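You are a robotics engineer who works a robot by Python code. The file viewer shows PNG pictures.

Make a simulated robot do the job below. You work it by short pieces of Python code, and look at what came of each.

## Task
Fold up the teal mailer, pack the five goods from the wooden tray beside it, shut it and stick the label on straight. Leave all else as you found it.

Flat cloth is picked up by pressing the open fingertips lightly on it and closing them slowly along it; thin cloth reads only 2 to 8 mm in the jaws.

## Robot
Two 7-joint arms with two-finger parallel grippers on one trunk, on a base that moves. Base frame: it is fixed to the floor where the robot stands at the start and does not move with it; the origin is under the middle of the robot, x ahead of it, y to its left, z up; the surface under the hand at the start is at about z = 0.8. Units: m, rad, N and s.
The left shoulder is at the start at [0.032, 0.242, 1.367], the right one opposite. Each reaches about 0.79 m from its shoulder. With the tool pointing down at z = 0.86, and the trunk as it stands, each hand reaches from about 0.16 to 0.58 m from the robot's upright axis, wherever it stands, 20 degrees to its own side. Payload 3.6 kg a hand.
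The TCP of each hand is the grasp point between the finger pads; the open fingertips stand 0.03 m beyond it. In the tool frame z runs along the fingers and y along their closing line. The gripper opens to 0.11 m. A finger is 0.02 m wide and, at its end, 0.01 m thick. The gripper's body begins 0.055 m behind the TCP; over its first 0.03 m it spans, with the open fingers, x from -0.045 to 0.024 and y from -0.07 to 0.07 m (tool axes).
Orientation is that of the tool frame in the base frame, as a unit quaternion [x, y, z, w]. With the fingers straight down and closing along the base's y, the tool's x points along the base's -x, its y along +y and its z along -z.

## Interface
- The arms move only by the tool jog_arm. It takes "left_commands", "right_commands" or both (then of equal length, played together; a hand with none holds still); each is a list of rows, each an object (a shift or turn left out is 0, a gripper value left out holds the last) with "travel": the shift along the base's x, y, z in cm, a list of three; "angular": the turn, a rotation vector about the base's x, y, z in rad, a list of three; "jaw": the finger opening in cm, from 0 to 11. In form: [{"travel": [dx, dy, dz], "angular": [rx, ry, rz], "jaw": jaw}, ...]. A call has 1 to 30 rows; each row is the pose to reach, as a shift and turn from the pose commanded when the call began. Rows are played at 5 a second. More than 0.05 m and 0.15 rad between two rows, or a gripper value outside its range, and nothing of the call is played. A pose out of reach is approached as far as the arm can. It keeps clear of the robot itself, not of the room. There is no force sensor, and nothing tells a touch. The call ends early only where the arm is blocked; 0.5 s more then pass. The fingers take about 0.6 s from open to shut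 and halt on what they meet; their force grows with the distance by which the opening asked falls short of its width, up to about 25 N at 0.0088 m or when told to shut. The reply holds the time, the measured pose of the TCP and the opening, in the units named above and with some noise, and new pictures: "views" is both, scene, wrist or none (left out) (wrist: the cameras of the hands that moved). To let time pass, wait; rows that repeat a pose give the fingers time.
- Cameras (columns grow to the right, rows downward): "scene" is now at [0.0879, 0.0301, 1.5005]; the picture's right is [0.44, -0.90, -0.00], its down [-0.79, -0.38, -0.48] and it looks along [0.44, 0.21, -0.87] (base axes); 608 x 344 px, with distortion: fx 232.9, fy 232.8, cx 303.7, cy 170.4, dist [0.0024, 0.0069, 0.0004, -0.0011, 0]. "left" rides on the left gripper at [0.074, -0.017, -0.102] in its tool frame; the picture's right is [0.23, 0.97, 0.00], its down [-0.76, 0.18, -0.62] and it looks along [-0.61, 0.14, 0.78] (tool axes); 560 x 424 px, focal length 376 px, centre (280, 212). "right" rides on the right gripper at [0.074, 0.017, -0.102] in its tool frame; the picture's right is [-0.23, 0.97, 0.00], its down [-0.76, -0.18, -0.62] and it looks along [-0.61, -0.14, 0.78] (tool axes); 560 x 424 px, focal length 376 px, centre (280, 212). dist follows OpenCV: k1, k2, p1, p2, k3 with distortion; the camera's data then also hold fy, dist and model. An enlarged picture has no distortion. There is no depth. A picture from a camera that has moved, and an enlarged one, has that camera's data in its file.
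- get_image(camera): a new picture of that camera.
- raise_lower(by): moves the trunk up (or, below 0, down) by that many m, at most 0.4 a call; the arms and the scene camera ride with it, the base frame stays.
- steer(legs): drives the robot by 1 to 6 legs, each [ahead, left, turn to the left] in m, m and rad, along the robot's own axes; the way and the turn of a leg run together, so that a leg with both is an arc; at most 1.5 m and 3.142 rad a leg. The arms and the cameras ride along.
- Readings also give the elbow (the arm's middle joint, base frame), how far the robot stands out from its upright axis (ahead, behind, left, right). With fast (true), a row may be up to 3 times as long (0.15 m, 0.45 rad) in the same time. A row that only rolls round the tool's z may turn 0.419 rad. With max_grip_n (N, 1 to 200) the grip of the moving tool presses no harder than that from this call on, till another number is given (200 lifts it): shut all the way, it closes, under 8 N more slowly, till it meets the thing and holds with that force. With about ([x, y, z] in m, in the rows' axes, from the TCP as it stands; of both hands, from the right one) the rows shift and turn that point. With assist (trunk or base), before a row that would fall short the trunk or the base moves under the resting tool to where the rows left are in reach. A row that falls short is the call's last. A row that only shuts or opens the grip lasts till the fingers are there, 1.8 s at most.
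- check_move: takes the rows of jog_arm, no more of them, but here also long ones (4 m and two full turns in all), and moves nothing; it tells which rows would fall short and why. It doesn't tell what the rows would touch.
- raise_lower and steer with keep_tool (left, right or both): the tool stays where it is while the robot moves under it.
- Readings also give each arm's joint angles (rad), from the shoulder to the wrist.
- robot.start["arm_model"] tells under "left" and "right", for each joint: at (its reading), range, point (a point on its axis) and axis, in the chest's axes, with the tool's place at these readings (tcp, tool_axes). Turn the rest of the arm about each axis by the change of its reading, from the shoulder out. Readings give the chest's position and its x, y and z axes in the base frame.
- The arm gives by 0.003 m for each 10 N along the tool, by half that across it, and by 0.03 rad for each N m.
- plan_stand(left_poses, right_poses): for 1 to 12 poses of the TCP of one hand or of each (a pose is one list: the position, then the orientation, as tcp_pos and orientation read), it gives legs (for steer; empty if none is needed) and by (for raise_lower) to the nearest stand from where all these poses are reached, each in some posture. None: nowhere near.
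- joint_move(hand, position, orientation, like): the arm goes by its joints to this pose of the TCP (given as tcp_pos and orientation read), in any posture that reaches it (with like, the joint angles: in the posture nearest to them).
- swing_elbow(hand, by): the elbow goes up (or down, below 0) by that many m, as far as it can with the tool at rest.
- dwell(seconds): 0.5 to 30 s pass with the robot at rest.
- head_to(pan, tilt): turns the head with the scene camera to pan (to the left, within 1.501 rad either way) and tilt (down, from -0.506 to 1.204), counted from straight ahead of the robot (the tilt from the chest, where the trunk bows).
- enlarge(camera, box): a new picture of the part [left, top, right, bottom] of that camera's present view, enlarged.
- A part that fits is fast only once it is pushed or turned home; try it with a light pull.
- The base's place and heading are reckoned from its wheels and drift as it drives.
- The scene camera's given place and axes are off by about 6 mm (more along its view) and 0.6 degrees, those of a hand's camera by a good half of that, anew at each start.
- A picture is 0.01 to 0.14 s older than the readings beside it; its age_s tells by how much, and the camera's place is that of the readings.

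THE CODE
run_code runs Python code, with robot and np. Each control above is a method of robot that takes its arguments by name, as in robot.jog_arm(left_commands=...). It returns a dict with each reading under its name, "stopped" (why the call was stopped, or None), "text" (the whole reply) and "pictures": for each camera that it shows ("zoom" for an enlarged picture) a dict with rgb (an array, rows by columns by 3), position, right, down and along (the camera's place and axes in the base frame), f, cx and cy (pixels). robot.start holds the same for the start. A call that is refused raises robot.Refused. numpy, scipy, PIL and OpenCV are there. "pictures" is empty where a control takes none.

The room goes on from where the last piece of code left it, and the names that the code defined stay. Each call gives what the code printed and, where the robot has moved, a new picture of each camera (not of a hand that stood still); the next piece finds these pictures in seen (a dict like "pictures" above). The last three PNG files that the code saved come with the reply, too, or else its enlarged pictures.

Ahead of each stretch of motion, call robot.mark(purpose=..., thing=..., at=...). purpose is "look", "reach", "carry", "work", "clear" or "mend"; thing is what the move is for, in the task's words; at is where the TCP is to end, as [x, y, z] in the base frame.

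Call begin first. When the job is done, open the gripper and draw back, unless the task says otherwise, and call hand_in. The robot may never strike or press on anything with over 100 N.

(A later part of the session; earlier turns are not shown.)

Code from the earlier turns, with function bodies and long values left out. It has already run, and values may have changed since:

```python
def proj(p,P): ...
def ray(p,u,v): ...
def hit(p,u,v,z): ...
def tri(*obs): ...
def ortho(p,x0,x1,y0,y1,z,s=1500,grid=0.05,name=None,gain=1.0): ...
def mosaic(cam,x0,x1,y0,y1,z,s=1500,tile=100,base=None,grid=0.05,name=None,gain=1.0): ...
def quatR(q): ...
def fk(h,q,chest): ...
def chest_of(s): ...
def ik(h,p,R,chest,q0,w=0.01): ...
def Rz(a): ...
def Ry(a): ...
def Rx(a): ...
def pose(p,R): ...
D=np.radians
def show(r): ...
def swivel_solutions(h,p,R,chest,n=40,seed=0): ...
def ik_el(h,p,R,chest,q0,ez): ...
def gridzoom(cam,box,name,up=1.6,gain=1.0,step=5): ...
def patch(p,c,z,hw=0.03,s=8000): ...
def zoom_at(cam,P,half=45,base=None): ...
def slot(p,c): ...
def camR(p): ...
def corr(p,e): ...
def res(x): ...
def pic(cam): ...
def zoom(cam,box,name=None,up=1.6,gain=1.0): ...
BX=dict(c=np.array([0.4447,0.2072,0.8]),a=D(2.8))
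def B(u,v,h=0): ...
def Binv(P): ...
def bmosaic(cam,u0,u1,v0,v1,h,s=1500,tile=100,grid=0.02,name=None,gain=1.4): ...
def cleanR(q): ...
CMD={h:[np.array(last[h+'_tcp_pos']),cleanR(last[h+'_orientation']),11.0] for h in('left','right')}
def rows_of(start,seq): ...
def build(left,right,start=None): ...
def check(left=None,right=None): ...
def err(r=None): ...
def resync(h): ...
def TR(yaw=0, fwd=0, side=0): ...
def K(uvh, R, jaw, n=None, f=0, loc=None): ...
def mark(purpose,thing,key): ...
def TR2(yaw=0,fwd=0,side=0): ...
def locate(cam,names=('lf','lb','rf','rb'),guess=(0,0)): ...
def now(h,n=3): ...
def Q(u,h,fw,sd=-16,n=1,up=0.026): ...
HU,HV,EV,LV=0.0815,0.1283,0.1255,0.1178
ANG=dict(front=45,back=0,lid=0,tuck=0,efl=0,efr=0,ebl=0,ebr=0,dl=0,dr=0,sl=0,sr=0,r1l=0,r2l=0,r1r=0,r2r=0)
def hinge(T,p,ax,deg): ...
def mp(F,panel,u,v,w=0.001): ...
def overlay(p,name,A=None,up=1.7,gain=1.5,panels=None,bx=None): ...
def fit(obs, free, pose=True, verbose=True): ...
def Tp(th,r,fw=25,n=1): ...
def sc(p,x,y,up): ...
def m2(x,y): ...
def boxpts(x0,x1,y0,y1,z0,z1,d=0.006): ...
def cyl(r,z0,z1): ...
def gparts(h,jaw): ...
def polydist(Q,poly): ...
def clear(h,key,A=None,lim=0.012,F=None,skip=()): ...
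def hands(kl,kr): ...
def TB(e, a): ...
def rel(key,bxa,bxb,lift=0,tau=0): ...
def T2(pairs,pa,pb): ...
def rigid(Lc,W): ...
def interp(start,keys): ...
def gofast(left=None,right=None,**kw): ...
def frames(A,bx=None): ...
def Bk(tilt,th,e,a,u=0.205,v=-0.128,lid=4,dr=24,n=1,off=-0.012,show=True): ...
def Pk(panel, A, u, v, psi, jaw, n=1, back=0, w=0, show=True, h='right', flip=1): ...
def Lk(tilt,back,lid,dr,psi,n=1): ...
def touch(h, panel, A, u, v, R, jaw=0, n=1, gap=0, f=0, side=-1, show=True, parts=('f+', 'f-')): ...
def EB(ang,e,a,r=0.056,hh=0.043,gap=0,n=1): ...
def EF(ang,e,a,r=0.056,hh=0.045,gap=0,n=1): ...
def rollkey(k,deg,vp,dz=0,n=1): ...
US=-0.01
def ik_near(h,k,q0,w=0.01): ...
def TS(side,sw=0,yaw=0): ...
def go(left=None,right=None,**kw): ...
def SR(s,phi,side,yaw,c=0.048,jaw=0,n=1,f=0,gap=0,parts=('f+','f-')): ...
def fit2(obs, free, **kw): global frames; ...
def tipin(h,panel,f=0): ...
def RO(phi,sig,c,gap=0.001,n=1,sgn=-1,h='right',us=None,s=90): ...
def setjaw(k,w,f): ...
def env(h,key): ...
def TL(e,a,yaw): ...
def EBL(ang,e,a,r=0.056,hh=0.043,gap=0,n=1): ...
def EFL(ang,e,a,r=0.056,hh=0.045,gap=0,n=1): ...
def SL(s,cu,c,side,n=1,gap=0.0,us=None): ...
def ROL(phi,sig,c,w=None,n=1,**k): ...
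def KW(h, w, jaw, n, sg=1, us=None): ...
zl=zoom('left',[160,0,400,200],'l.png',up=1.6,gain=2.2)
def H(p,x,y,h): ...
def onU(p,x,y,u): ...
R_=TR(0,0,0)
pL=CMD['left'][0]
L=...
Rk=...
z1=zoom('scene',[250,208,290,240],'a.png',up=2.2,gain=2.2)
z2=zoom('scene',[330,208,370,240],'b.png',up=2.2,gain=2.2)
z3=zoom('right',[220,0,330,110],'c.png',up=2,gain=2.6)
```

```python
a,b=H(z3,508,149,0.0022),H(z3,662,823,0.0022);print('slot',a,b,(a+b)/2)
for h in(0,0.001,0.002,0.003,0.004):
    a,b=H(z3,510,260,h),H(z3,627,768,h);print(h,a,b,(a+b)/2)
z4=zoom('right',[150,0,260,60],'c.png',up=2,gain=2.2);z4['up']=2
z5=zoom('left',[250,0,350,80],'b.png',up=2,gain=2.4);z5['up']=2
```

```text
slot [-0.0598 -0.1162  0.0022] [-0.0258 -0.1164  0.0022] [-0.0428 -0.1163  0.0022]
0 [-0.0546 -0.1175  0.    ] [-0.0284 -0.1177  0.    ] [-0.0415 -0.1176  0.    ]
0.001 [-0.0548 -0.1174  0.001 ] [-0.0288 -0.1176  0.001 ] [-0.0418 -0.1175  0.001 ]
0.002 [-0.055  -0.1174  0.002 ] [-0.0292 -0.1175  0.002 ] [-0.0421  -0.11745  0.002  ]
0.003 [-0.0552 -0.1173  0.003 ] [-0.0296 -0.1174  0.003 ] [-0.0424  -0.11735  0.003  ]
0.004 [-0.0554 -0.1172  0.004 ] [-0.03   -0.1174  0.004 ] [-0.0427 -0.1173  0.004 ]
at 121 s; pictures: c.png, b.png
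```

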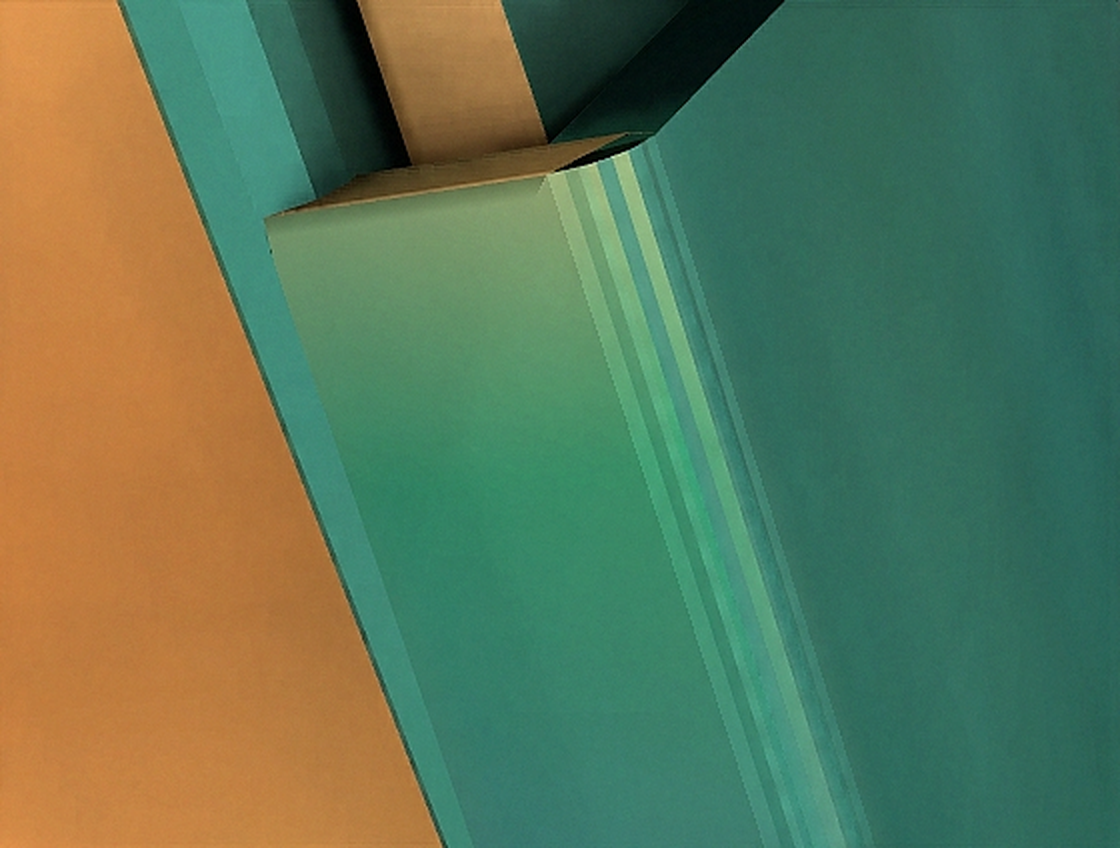

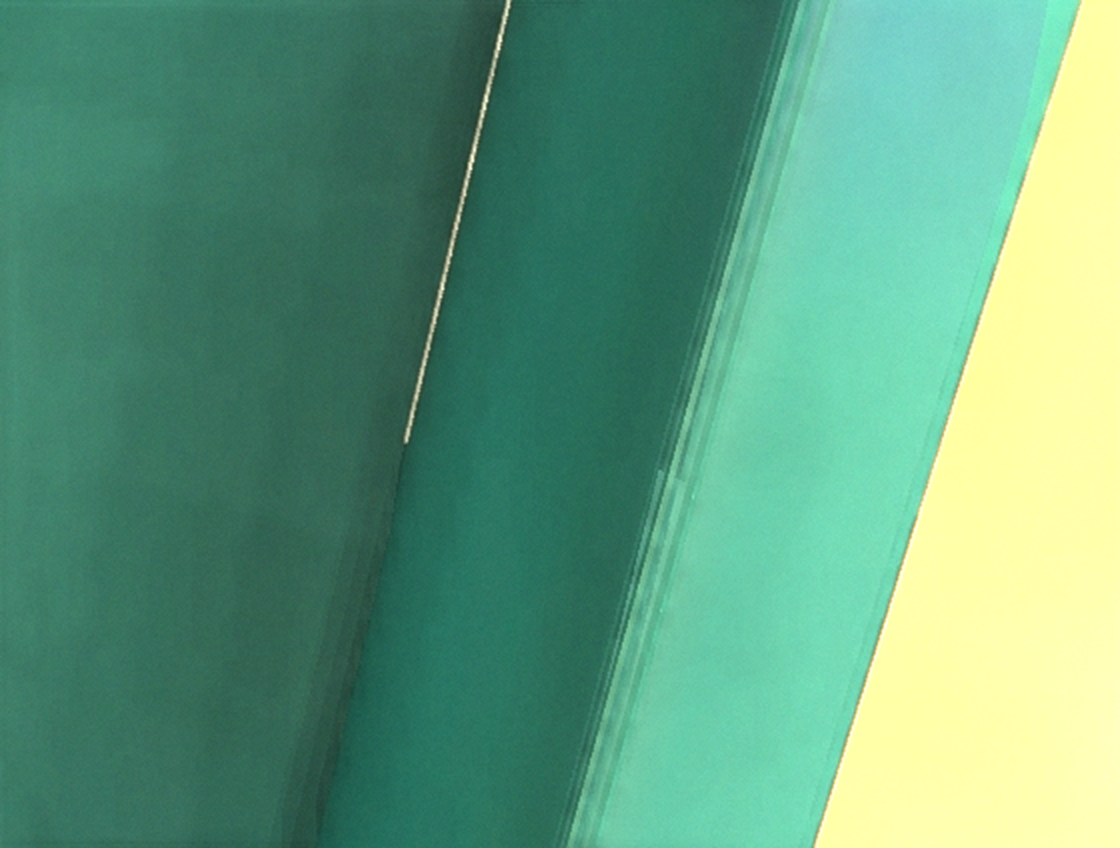

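```python
fit([(z1,212,399,'front',-0.1647,EV),(z2,904,362,'front',-0.1647,-EV),(z1,180,364,'sl',-0.083,0.212)],['sl'])
print('left ridge end',onU(z1,188,317,-0.079),onU(z1,250,310,-0.079))
for u in(-0.079,):
    print('right ridge end',onU(z4,267,217,u),onU(z4,545,178,u))
# direction of the ridge's end edge against the direction of a level line
for tl in(0,10,20,30):
    P0=hit(z4,267/2,217/2,0.8865);P1=P0+Rz(BX['a'])@[0,0.005*np.cos(D(tl)),0.005*np.sin(D(tl))]
    q=proj(z4,[P0,P1])*2;print(tl,q.round(0).tolist(),np.degrees(np.arctan2(*(q[1]-q[0])[::-1])).round(1))
print(np.degrees(np.arctan2(178-217,545-267)))
for tl in(0,10,20,30):
    P0=hit(z1,188/2.2,317/2.2,0.8865);P1=P0+Rz(BX['a'])@[0,-0.005*np.cos(D(tl)),0.005*np.sin(D(tl))]
    q=proj(z1,[P0,P1])*2.2;print(tl,q.round(0).tolist(),np.degrees(np.arctan2(*(q[1]-q[0])[::-1])).round(1))
print(np.degrees(np.arctan2(310-317,250-188)))
```

```text
c [0.4305 0.1961 0.8   ] a 0.17 {'sl': 89.3} res mm [0.6 0.4 0.4]
left ridge end [-0.079   0.1274  0.0879] [-0.079   0.1212  0.0895]
right ridge end [-0.079  -0.1275  0.089 ] [-0.079  -0.1226  0.0919]
0 [[267.0, 217.0], [570.0, 137.0]] -14.7
10 [[267.0, 217.0], [557.0, 151.0]] -12.9
20 [[267.0, 217.0], [534.0, 166.0]] -10.8
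30 [[267.0, 217.0], [502.0, 183.0]] -8.2
-7.985780796633317
0 [[188.0, 317.0], [240.0, 316.0]] -0.7
10 [[188.0, 317.0], [237.0, 313.0]] -4.5
20 [[188.0, 317.0], [233.0, 310.0]] -8.7
30 [[188.0, 317.0], [228.0, 307.0]] -13.9
-6.441600099335034
at 121 s; pictures: none, as the robot has not moved
```

```python
p0=CMD['right'][0];print(Binv(p0))
kd=(p0+[0,0,-0.018],CMD['right'][1],0,4)
mark('mend','teal mailer right side wall',kd)
go(right=[(p0,CMD['right'][1],0,1),kd],max_grip_n=7)
z3=zoom('right',[220,0,330,110],'b.png',up=2,gain=2.6);z3['up']=2
z4=zoom('right',[140,0,250,80],'c.png',up=2,gain=2.2);z4['up']=2
z2=zoom('scene',[325,180,385,235],'a.png',up=2.2,gain=2.2);z2['up']=2.2
```

```text
[-0.01006867 -0.12827856  0.043     ]
t 122.7
left uvh [-0.0101  0.1187  0.1175] err mm [ 1.6 -1.7  5. ] deg [-0.1 -0.2  0.4] w 0.0002 q [ 1.04  0.57 -1.34  1.92  1.7  -1.99  1.96] el [0.32 0.58 1.11]
right uvh [-0.012  -0.1272  0.0329] err mm [-1.9  1.   7.9] deg [-0.1 -0.1 -0.1] w 0.0092 q [ 1.12  0.57 -1.67  1.76 -2.56  1.54 -2.32] el [ 0.32 -0.19  1.12]
at 123 s; pictures: scene, right, b.png, c.png, a.png
```

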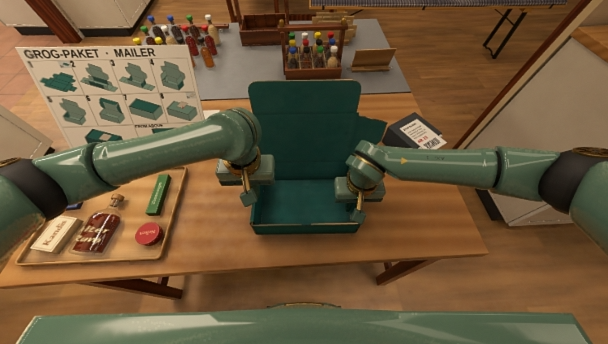

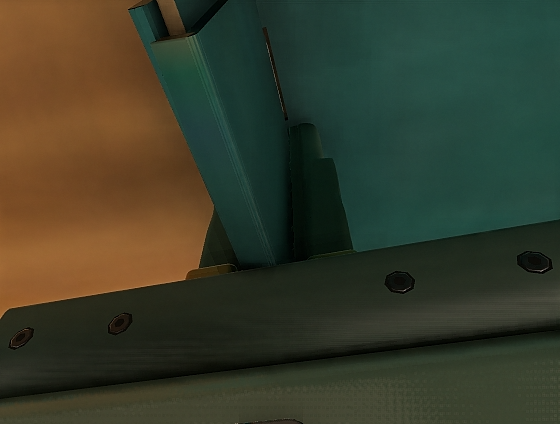

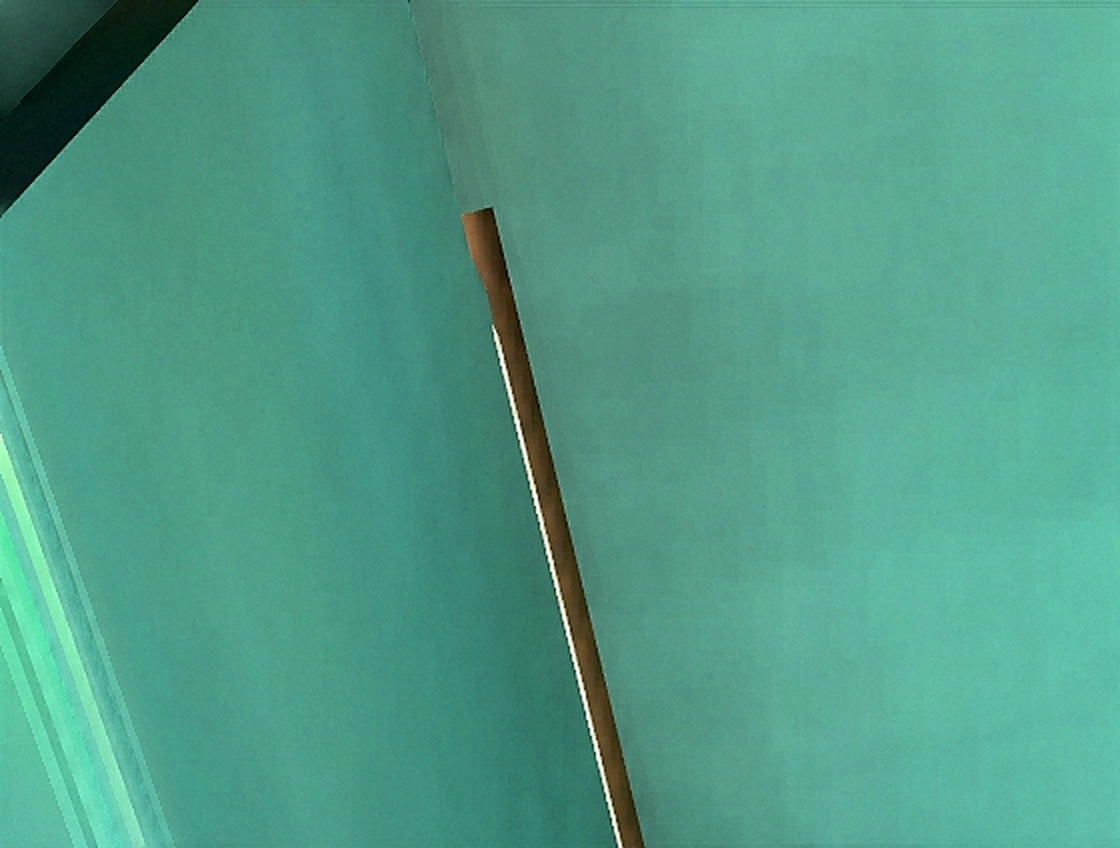

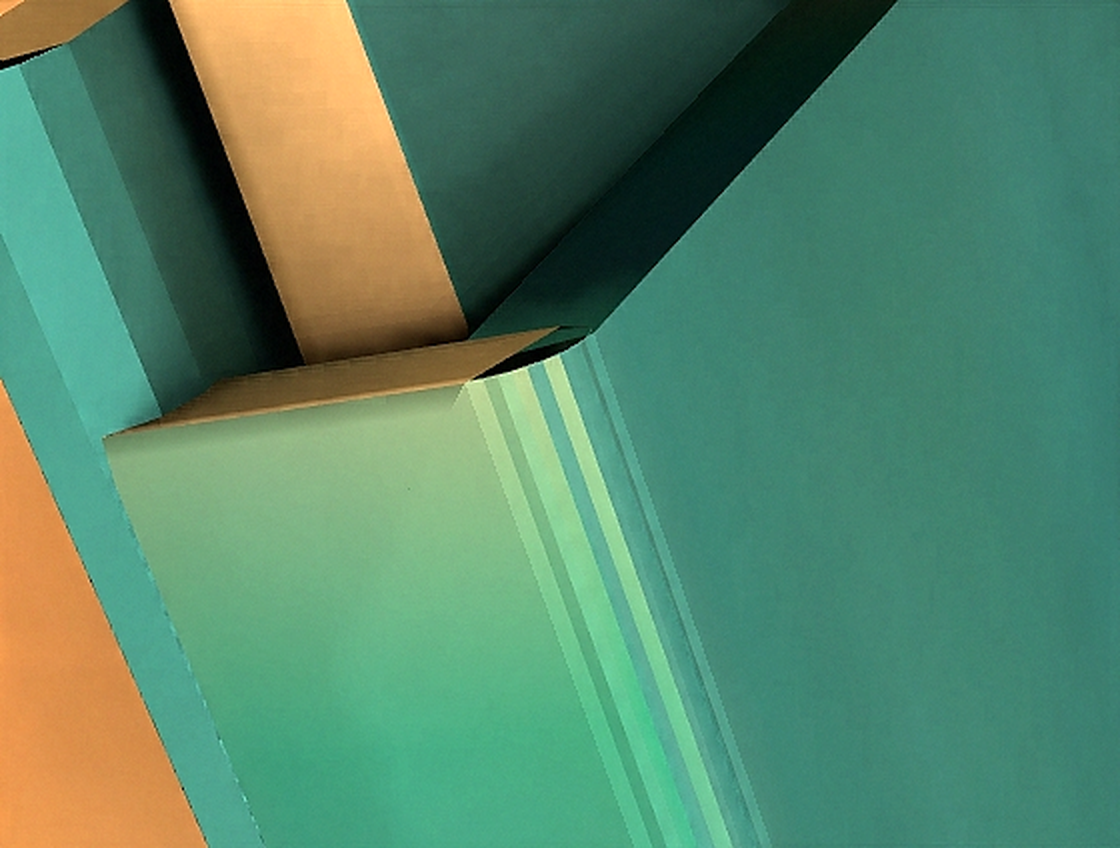

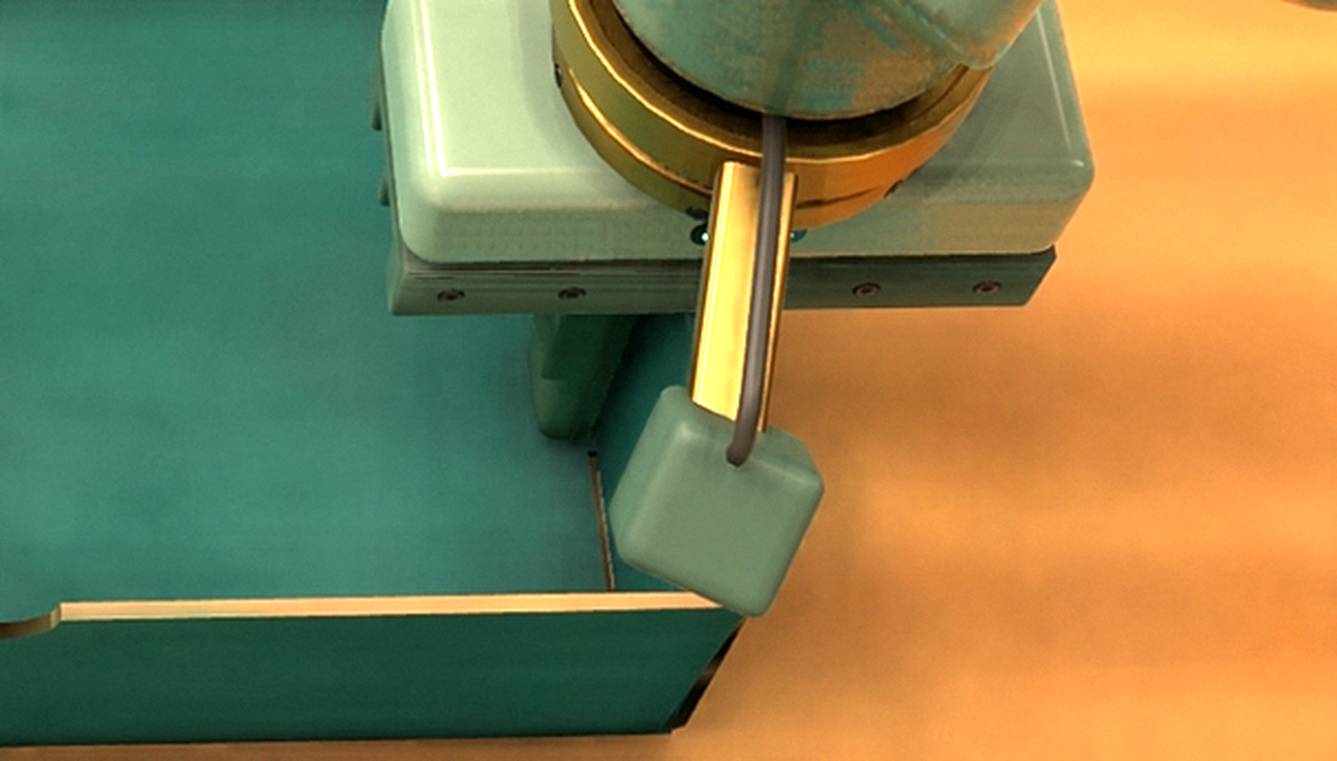

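```python
zl['up']=1.6
print('left pinched: slot far',H(zl,433,322,0.0022),'slot far bottom',H(zl,434,313,0.0))
for h in(0.001,0.0022,0.004):print(h,H(zl,445,290,h),H(zl,497,52,h))
z6=zoom('right',[240,15,320,130],'b.png',up=2.4,gain=2.8);z6['up']=2.4
z7=zoom('scene',[340,205,364,225],'a.png',up=2.2,gain=2.6);z7['up']=2.2
for tl in(0,10,20,30):
    P0=hit(z4,105/2,437/2,0.8865);P1=P0+Rz(BX['a'])@[0,0.005*np.cos(D(tl)),0.005*np.sin(D(tl))]
    q=proj(z4,[P0,P1])*2;print(tl,q.round(0).tolist(),np.degrees(np.arctan2(*(q[1]-q[0])[::-1])).round(1))
print(np.degrees(np.arctan2(381-437,470-105)),Binv(P0))
```

```text
left pinched: slot far [-0.0255  0.1231  0.0022] slot far bottom [-0.0258  0.1232  0.    ]
0.001 [-0.0291  0.1238  0.001 ] [-0.0545  0.1236  0.001 ]
0.0022 [-0.0295  0.1237  0.0022] [-0.0547  0.1236  0.0022]
0.004 [-0.0301  0.1235  0.004 ] [-0.055   0.1234  0.004 ]
0 [[105.0, 437.0], [468.0, 344.0]] -14.3
10 [[105.0, 437.0], [449.0, 363.0]] -12.2
20 [[105.0, 437.0], [418.0, 384.0]] -9.5
30 [[105.0, 437.0], [377.0, 408.0]] -6.0
-8.722569190175253 [-0.07827067 -0.13050794  0.0865    ]
at 123 s; pictures: b.png, a.png
```

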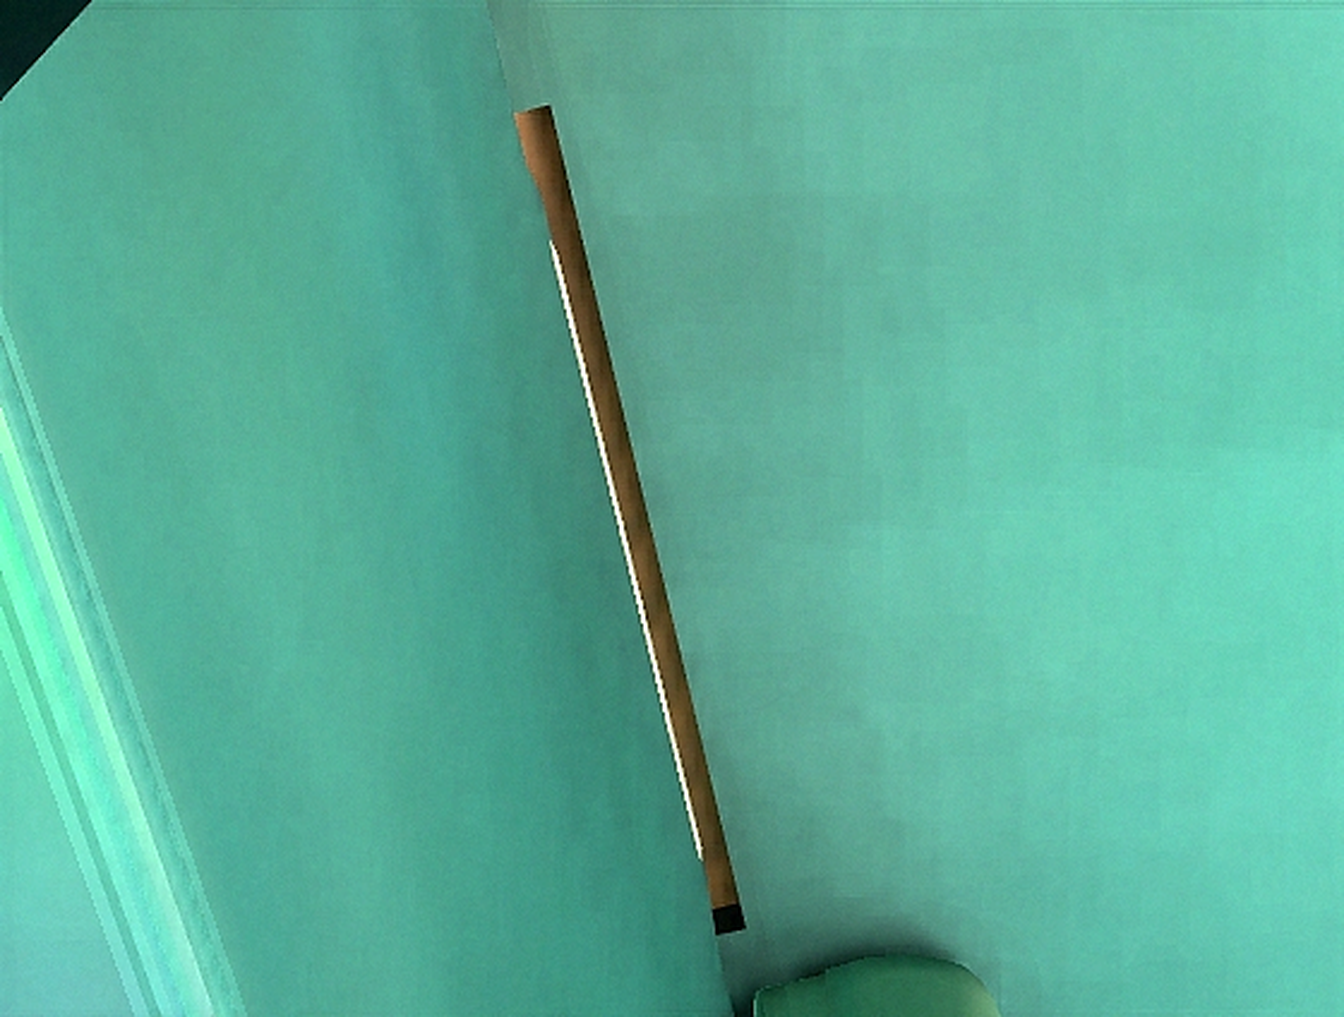

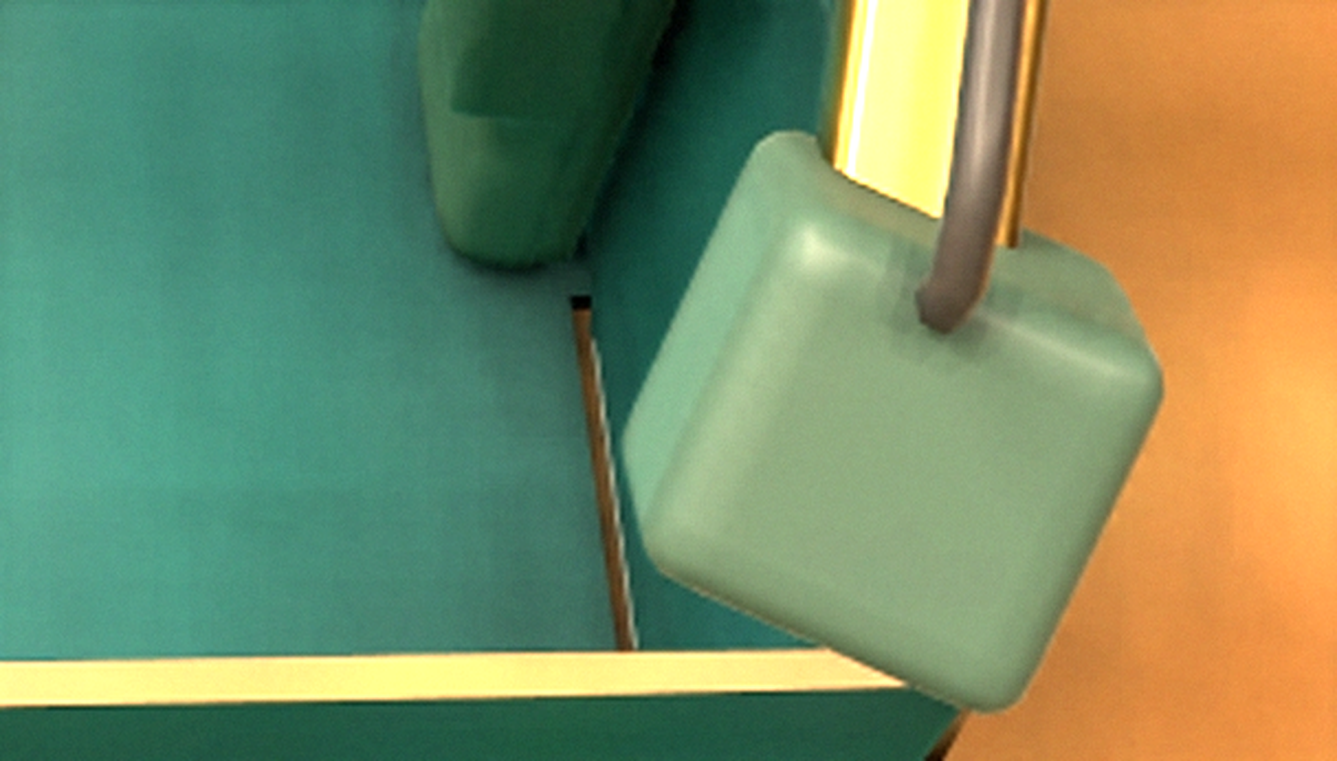

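```python
a,b=H(z6,550,105,0.0022),H(z6,745,929,0.0022);print('slot',a,b,(a+b)/2, 'far bottom',H(z6,739,904,0))
for h in(0.001,0.0022,0.003,0.004):
    a,b=H(z6,552,242,h),H(z6,700,858,h);print(h,a,b,(a+b)/2)
# tab shoulder and corner
print(H(z6,527,162,0.005),H(z6,545,200,0.002))
```

```text
slot [-0.0596 -0.1221  0.0022] [-0.0254 -0.1219  0.0022] [-0.0425 -0.122   0.0022] far bottom [-0.0257 -0.1221  0.    ]
0.001 [-0.0546 -0.1233  0.001 ] [-0.0286 -0.1232  0.001 ] [-0.0416  -0.12325  0.001  ]
0.0022 [-0.0549 -0.1232  0.0022] [-0.0291 -0.1231  0.0022] [-0.042   -0.12315  0.0022 ]
0.003 [-0.0551 -0.1231  0.003 ] [-0.0294 -0.123   0.003 ] [-0.04225 -0.12305  0.003  ]
0.004 [-0.0553 -0.123   0.004 ] [-0.0298 -0.1229  0.004 ] [-0.04255 -0.12295  0.004  ]
[-0.0585 -0.1232  0.005 ] [-0.0564 -0.1231  0.002 ]
at 123 s; pictures: none, as the robot has not moved
```

```python
t0=Binv(CMD['right'][0]+CMD['right'][1]@[0,0,.03]);print(t0)
Rp=TR(0,-9,0)
k1=K((t0[0]-0.004,t0[1],0.001),TR(0,-6,0),0,2);k2=K((t0[0]-0.008,t0[1],-0.001),Rp,0,2)
mark('mend','teal mailer right side wall',k2)
go(right=[k1,k2])
z6=zoom('right',[240,0,320,120],'b.png',up=2.4,gain=2.8);z6['up']=2.4
z7=zoom('scene',[340,205,364,225],'a.png',up=2.2,gain=2.6);z7['up']=2.2
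```

```text
[-0.01006867 -0.12827856 -0.005     ]
t 123.8
left uvh [-0.0101  0.1187  0.1175] err mm [ 1.6 -1.7  5. ] deg [-0.1 -0.1  0.4] w 0.0002 q [ 1.04  0.57 -1.34  1.93  1.7  -1.99  1.96] el [0.32 0.58 1.1 ]
right uvh [-0.0135 -0.1279  0.0344] err mm [-0.1  0.3  5.8] deg [ 0.  -2.   0.1] w 0.0095 q [ 1.14  0.54 -1.66  1.67 -2.42  1.58 -2.42] el [ 0.33 -0.18  1.12]
at 124 s; pictures: scene, right, b.png, a.png
```

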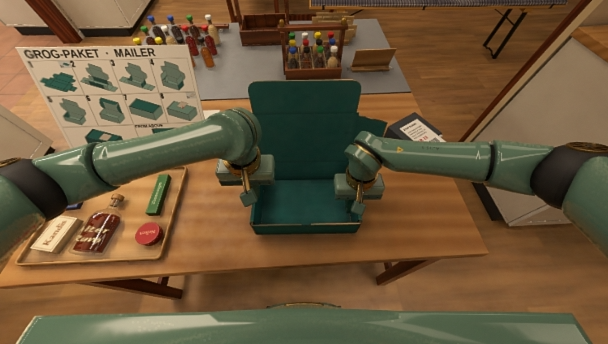

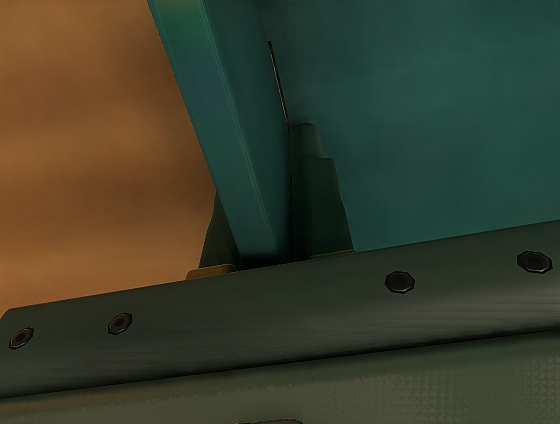

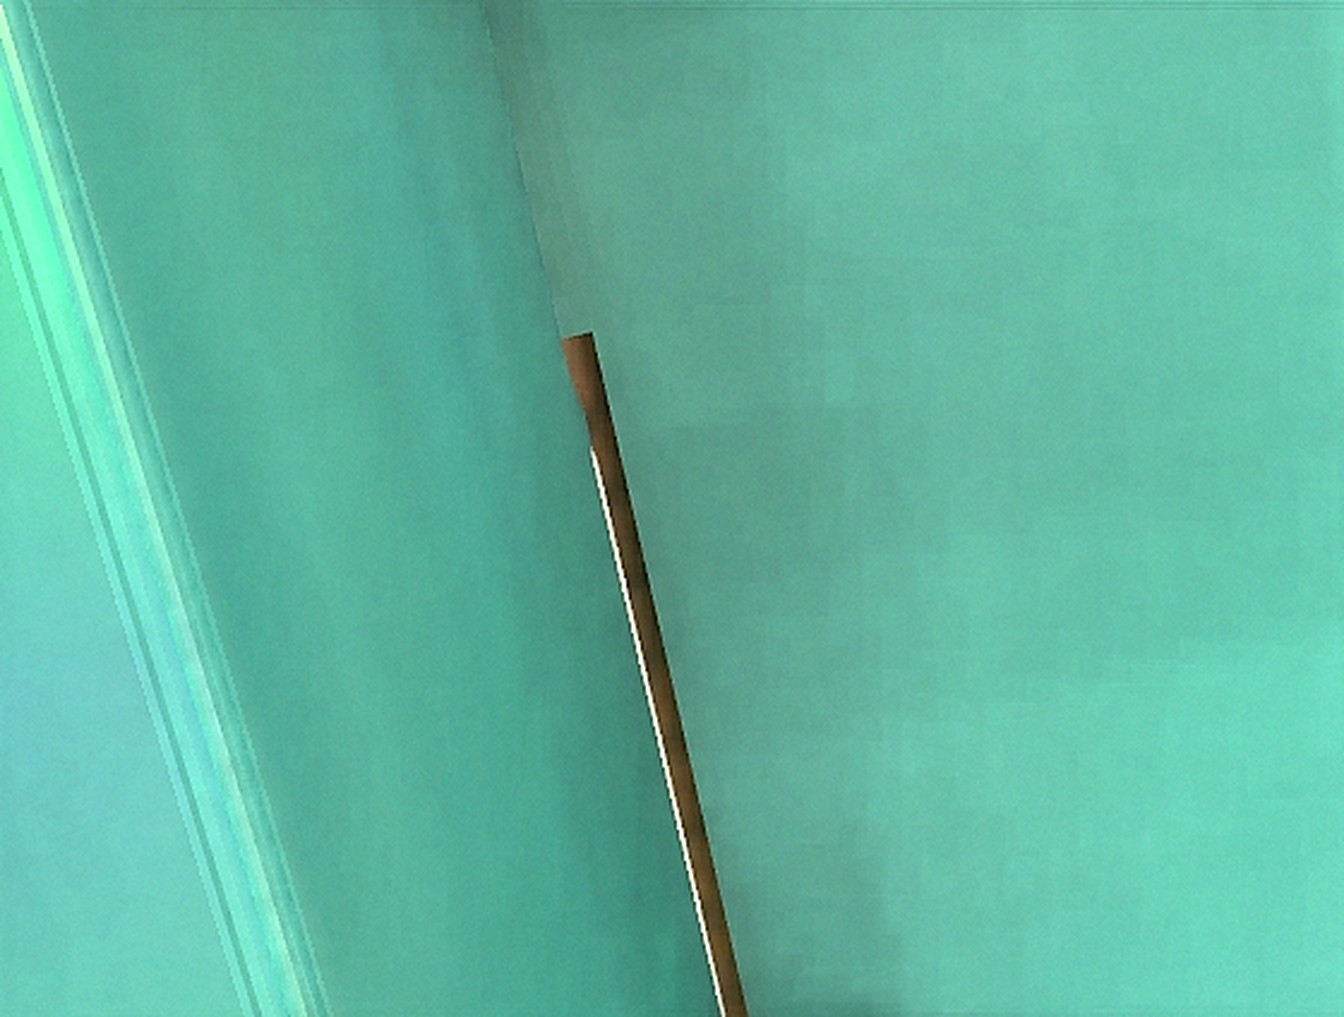

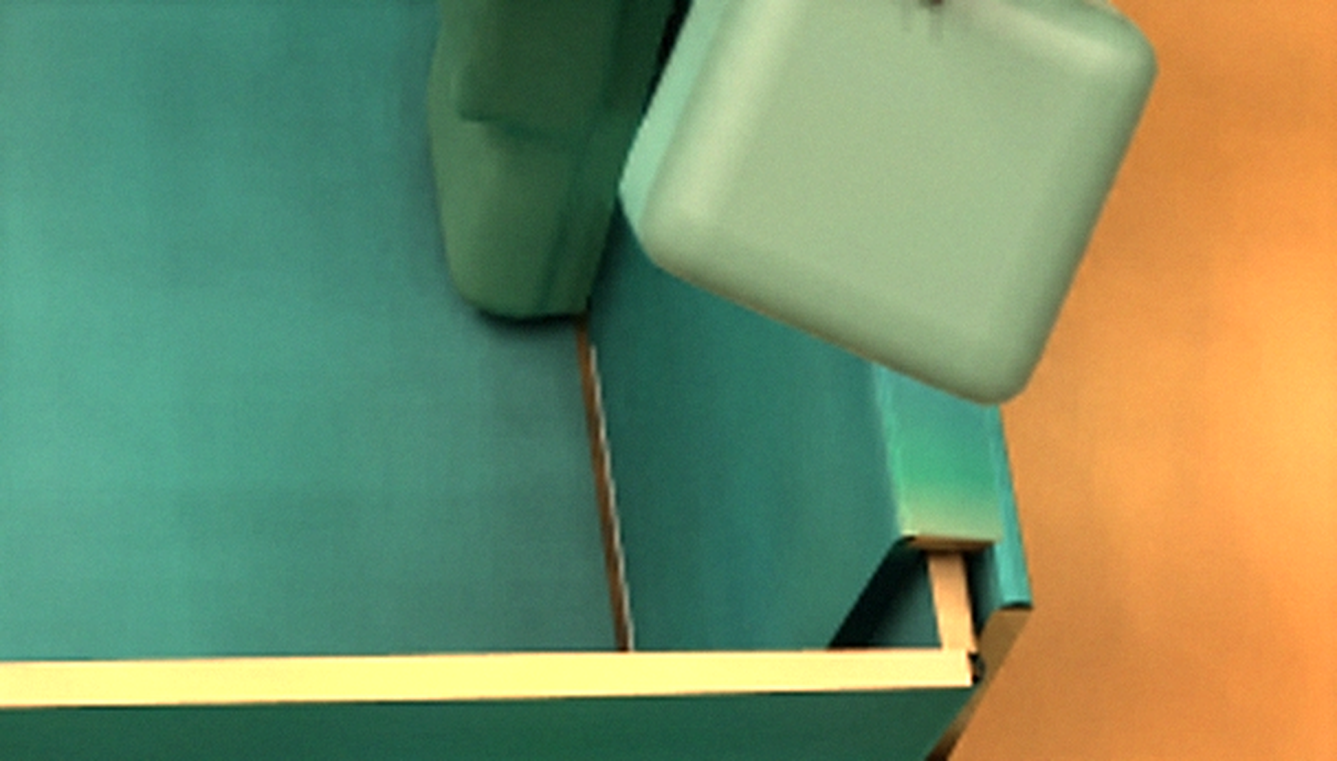

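```python
k3=(k2[0],k2[1],3.6,2)
k4=K((t0[0]-0.006,t0[1]+0.003,0.02),TR(0,-6,0),4.2,2)
kl=K((US,0.124,0.11),R_,0,2)
mark('clear','teal mailer',k4)
go(right=[k3,k4],left=[(CMD['left'][0],CMD['left'][1],0,2),kl],max_grip_n=200)
z1=zoom('scene',[245,200,295,240],'a.png',up=2.2,gain=2.2)
z2=zoom('scene',[325,200,375,240],'b.png',up=2.2,gain=2.2)
z3=zoom('right',[160,0,360,140],'c.png',up=2,gain=2.6)
z1['up']=z2['up']=2.2;z3['up']=2
```

```text
t 126.2
left uvh [-0.0084  0.1231  0.1408] err mm [ 1.6 -0.9  0.8] deg [ 0.  -0.1  0.4] w 0.0002 q [ 1.1   0.59 -1.35  1.97  1.78 -2.03  2.  ] el [0.32 0.59 1.12]
right uvh [-0.0159 -0.1236  0.0471] err mm [-3.   1.6 -2.7] deg [ 0.1  0.2 -0.2] w 0.0425 q [ 1.14  0.55 -1.64  1.73 -2.45  1.62 -2.4 ] el [ 0.32 -0.19  1.13]
at 126 s; pictures: scene, right, left, a.png, b.png, c.png
```

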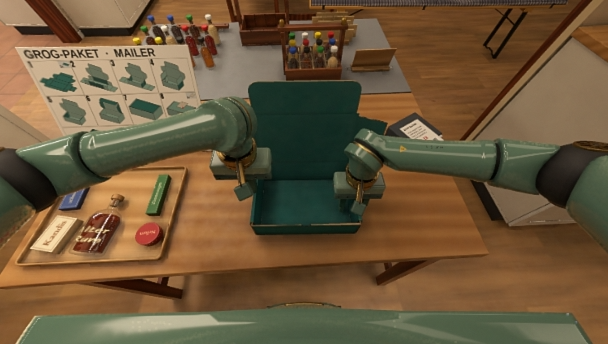

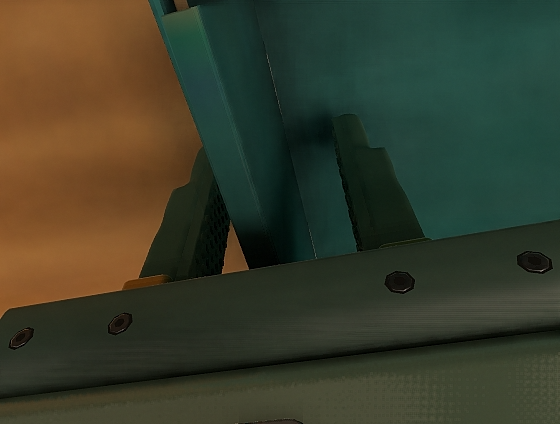

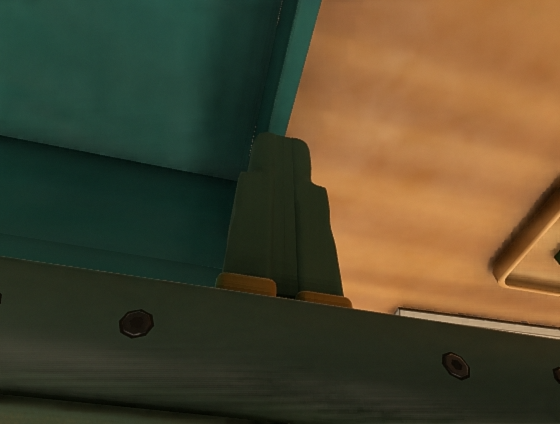

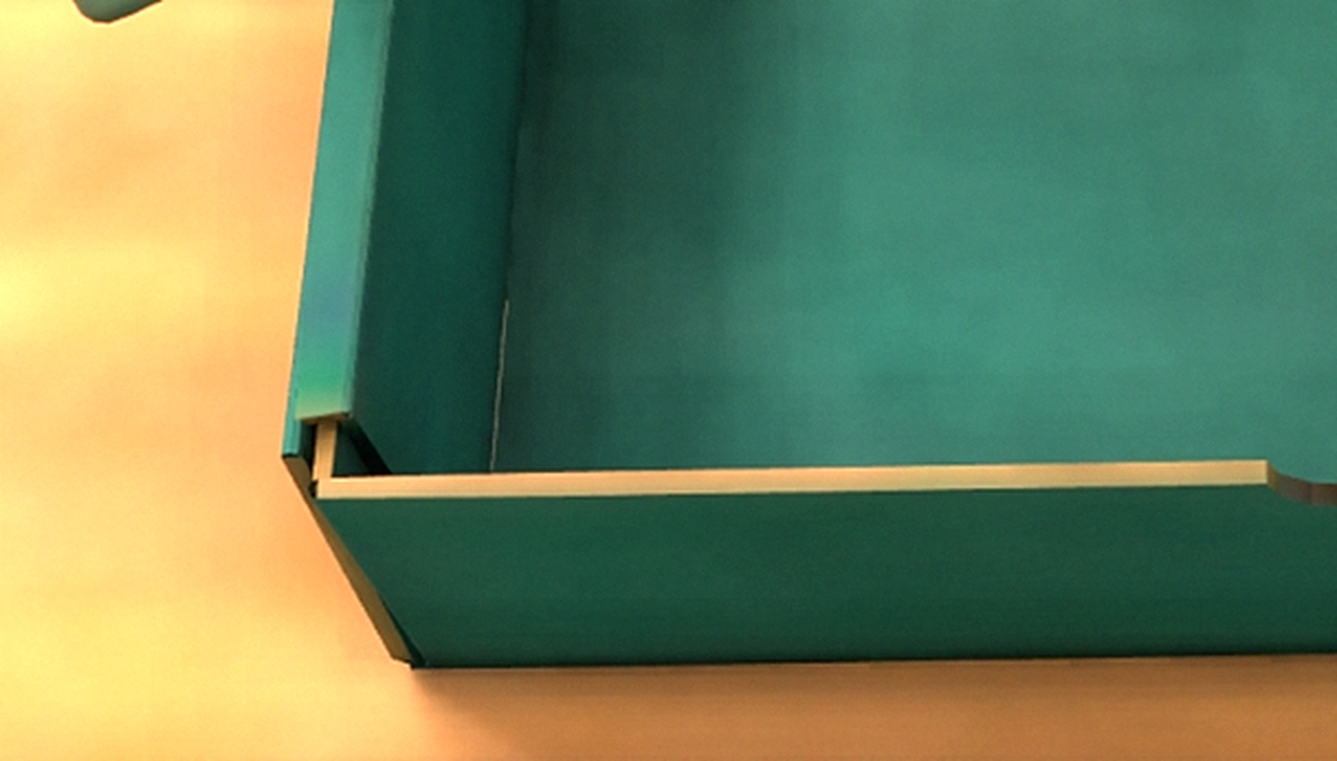

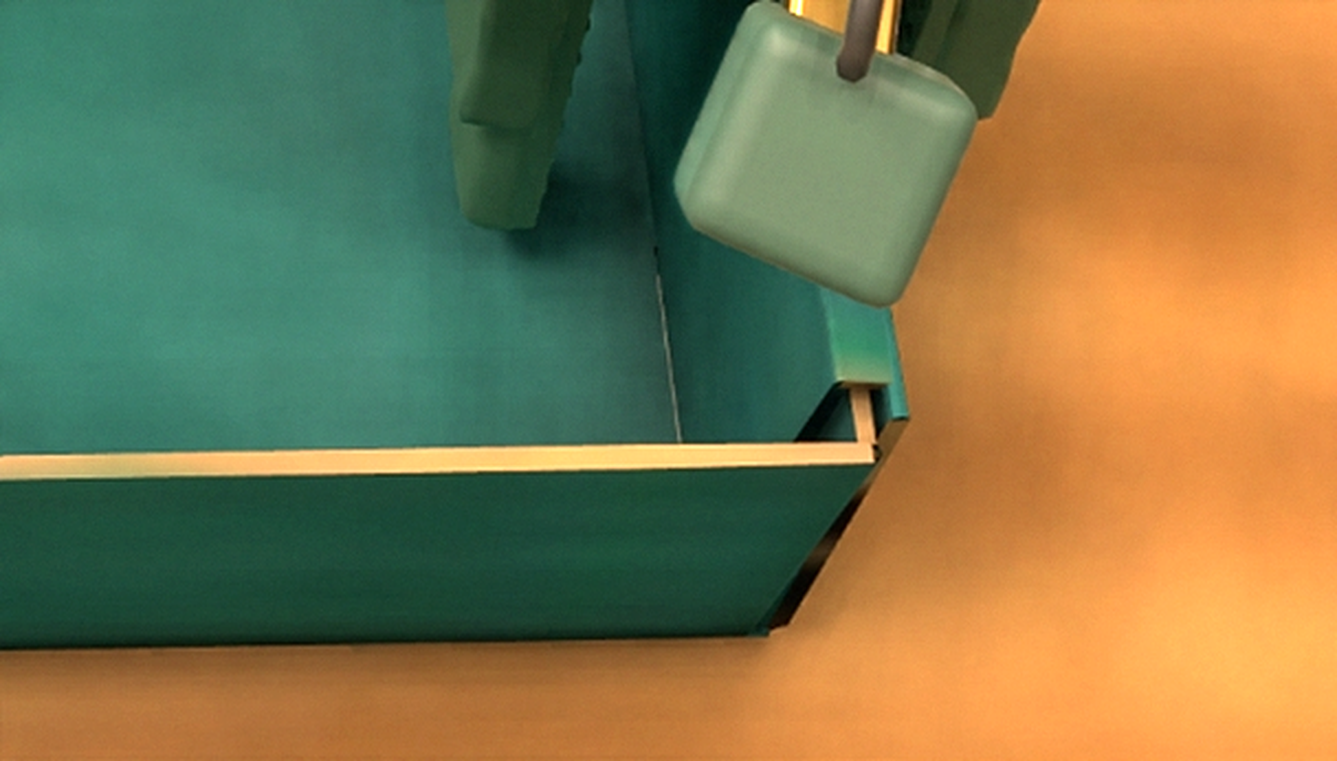

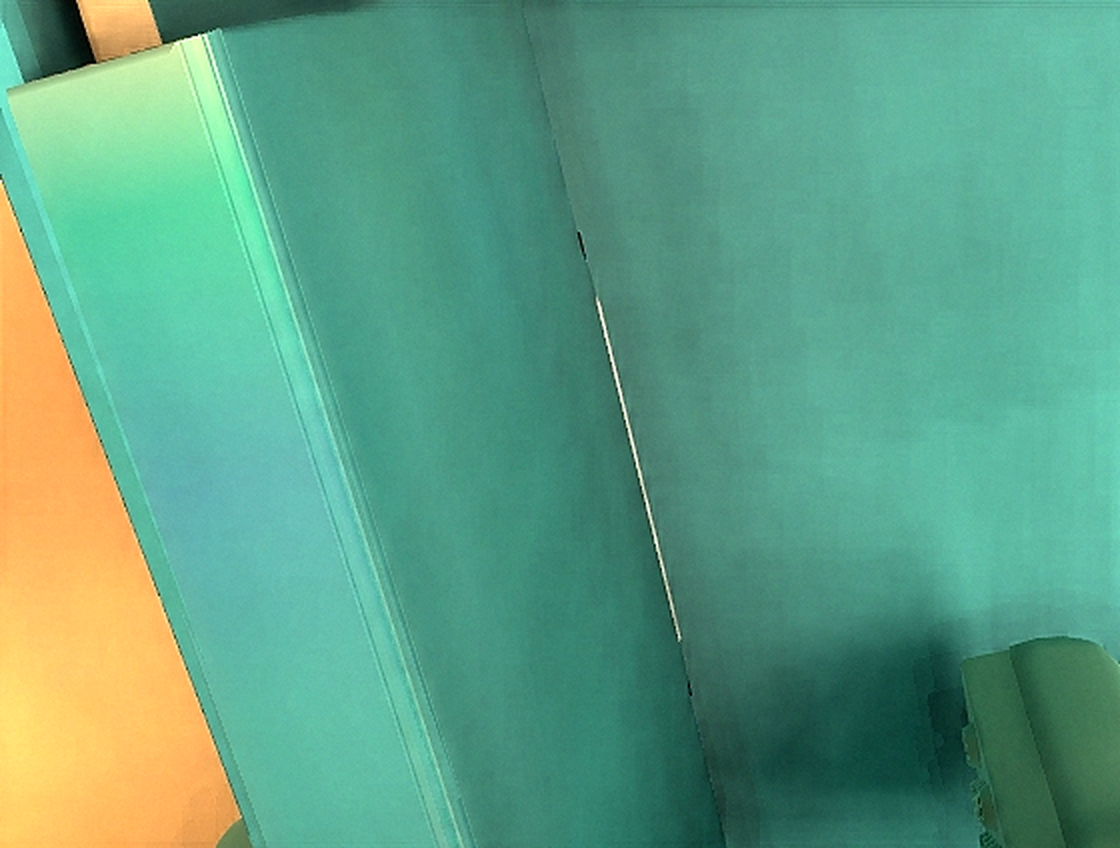

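```python
fit([(z1,318,488,'front',-0.1647,EV),(z2,873,453,'front',-0.1647,-EV),(z1,291,456,'sl',-0.083,0.212),(z2,900,419,'sr',-0.083,-0.212)],['sl','sr'])
ANG.update(r1l=78,r2l=100.5,r1r=78,r2r=100.5)
g1=zoom('scene',[15,160,195,270],'a.png',up=2.4,gain=1.2);g1['up']=2.4
g2=zoom('scene',[125,168,190,252],'b.png',up=2.4,gain=1.3);g2['up']=2.4
g3=zoom('scene',[22,180,135,262],'c.png',up=2.4,gain=1.2);g3['up']=2.4
print(g1['position'])
```

```text
c [0.4302 0.1938 0.8   ] a 0.45 {'sl': 89.2, 'sr': 89.0} res mm [0.8 0.9 0.7 0.7]
[0.15895185 0.20159668 1.39964934]
at 126 s; pictures: a.png, b.png, c.png
```

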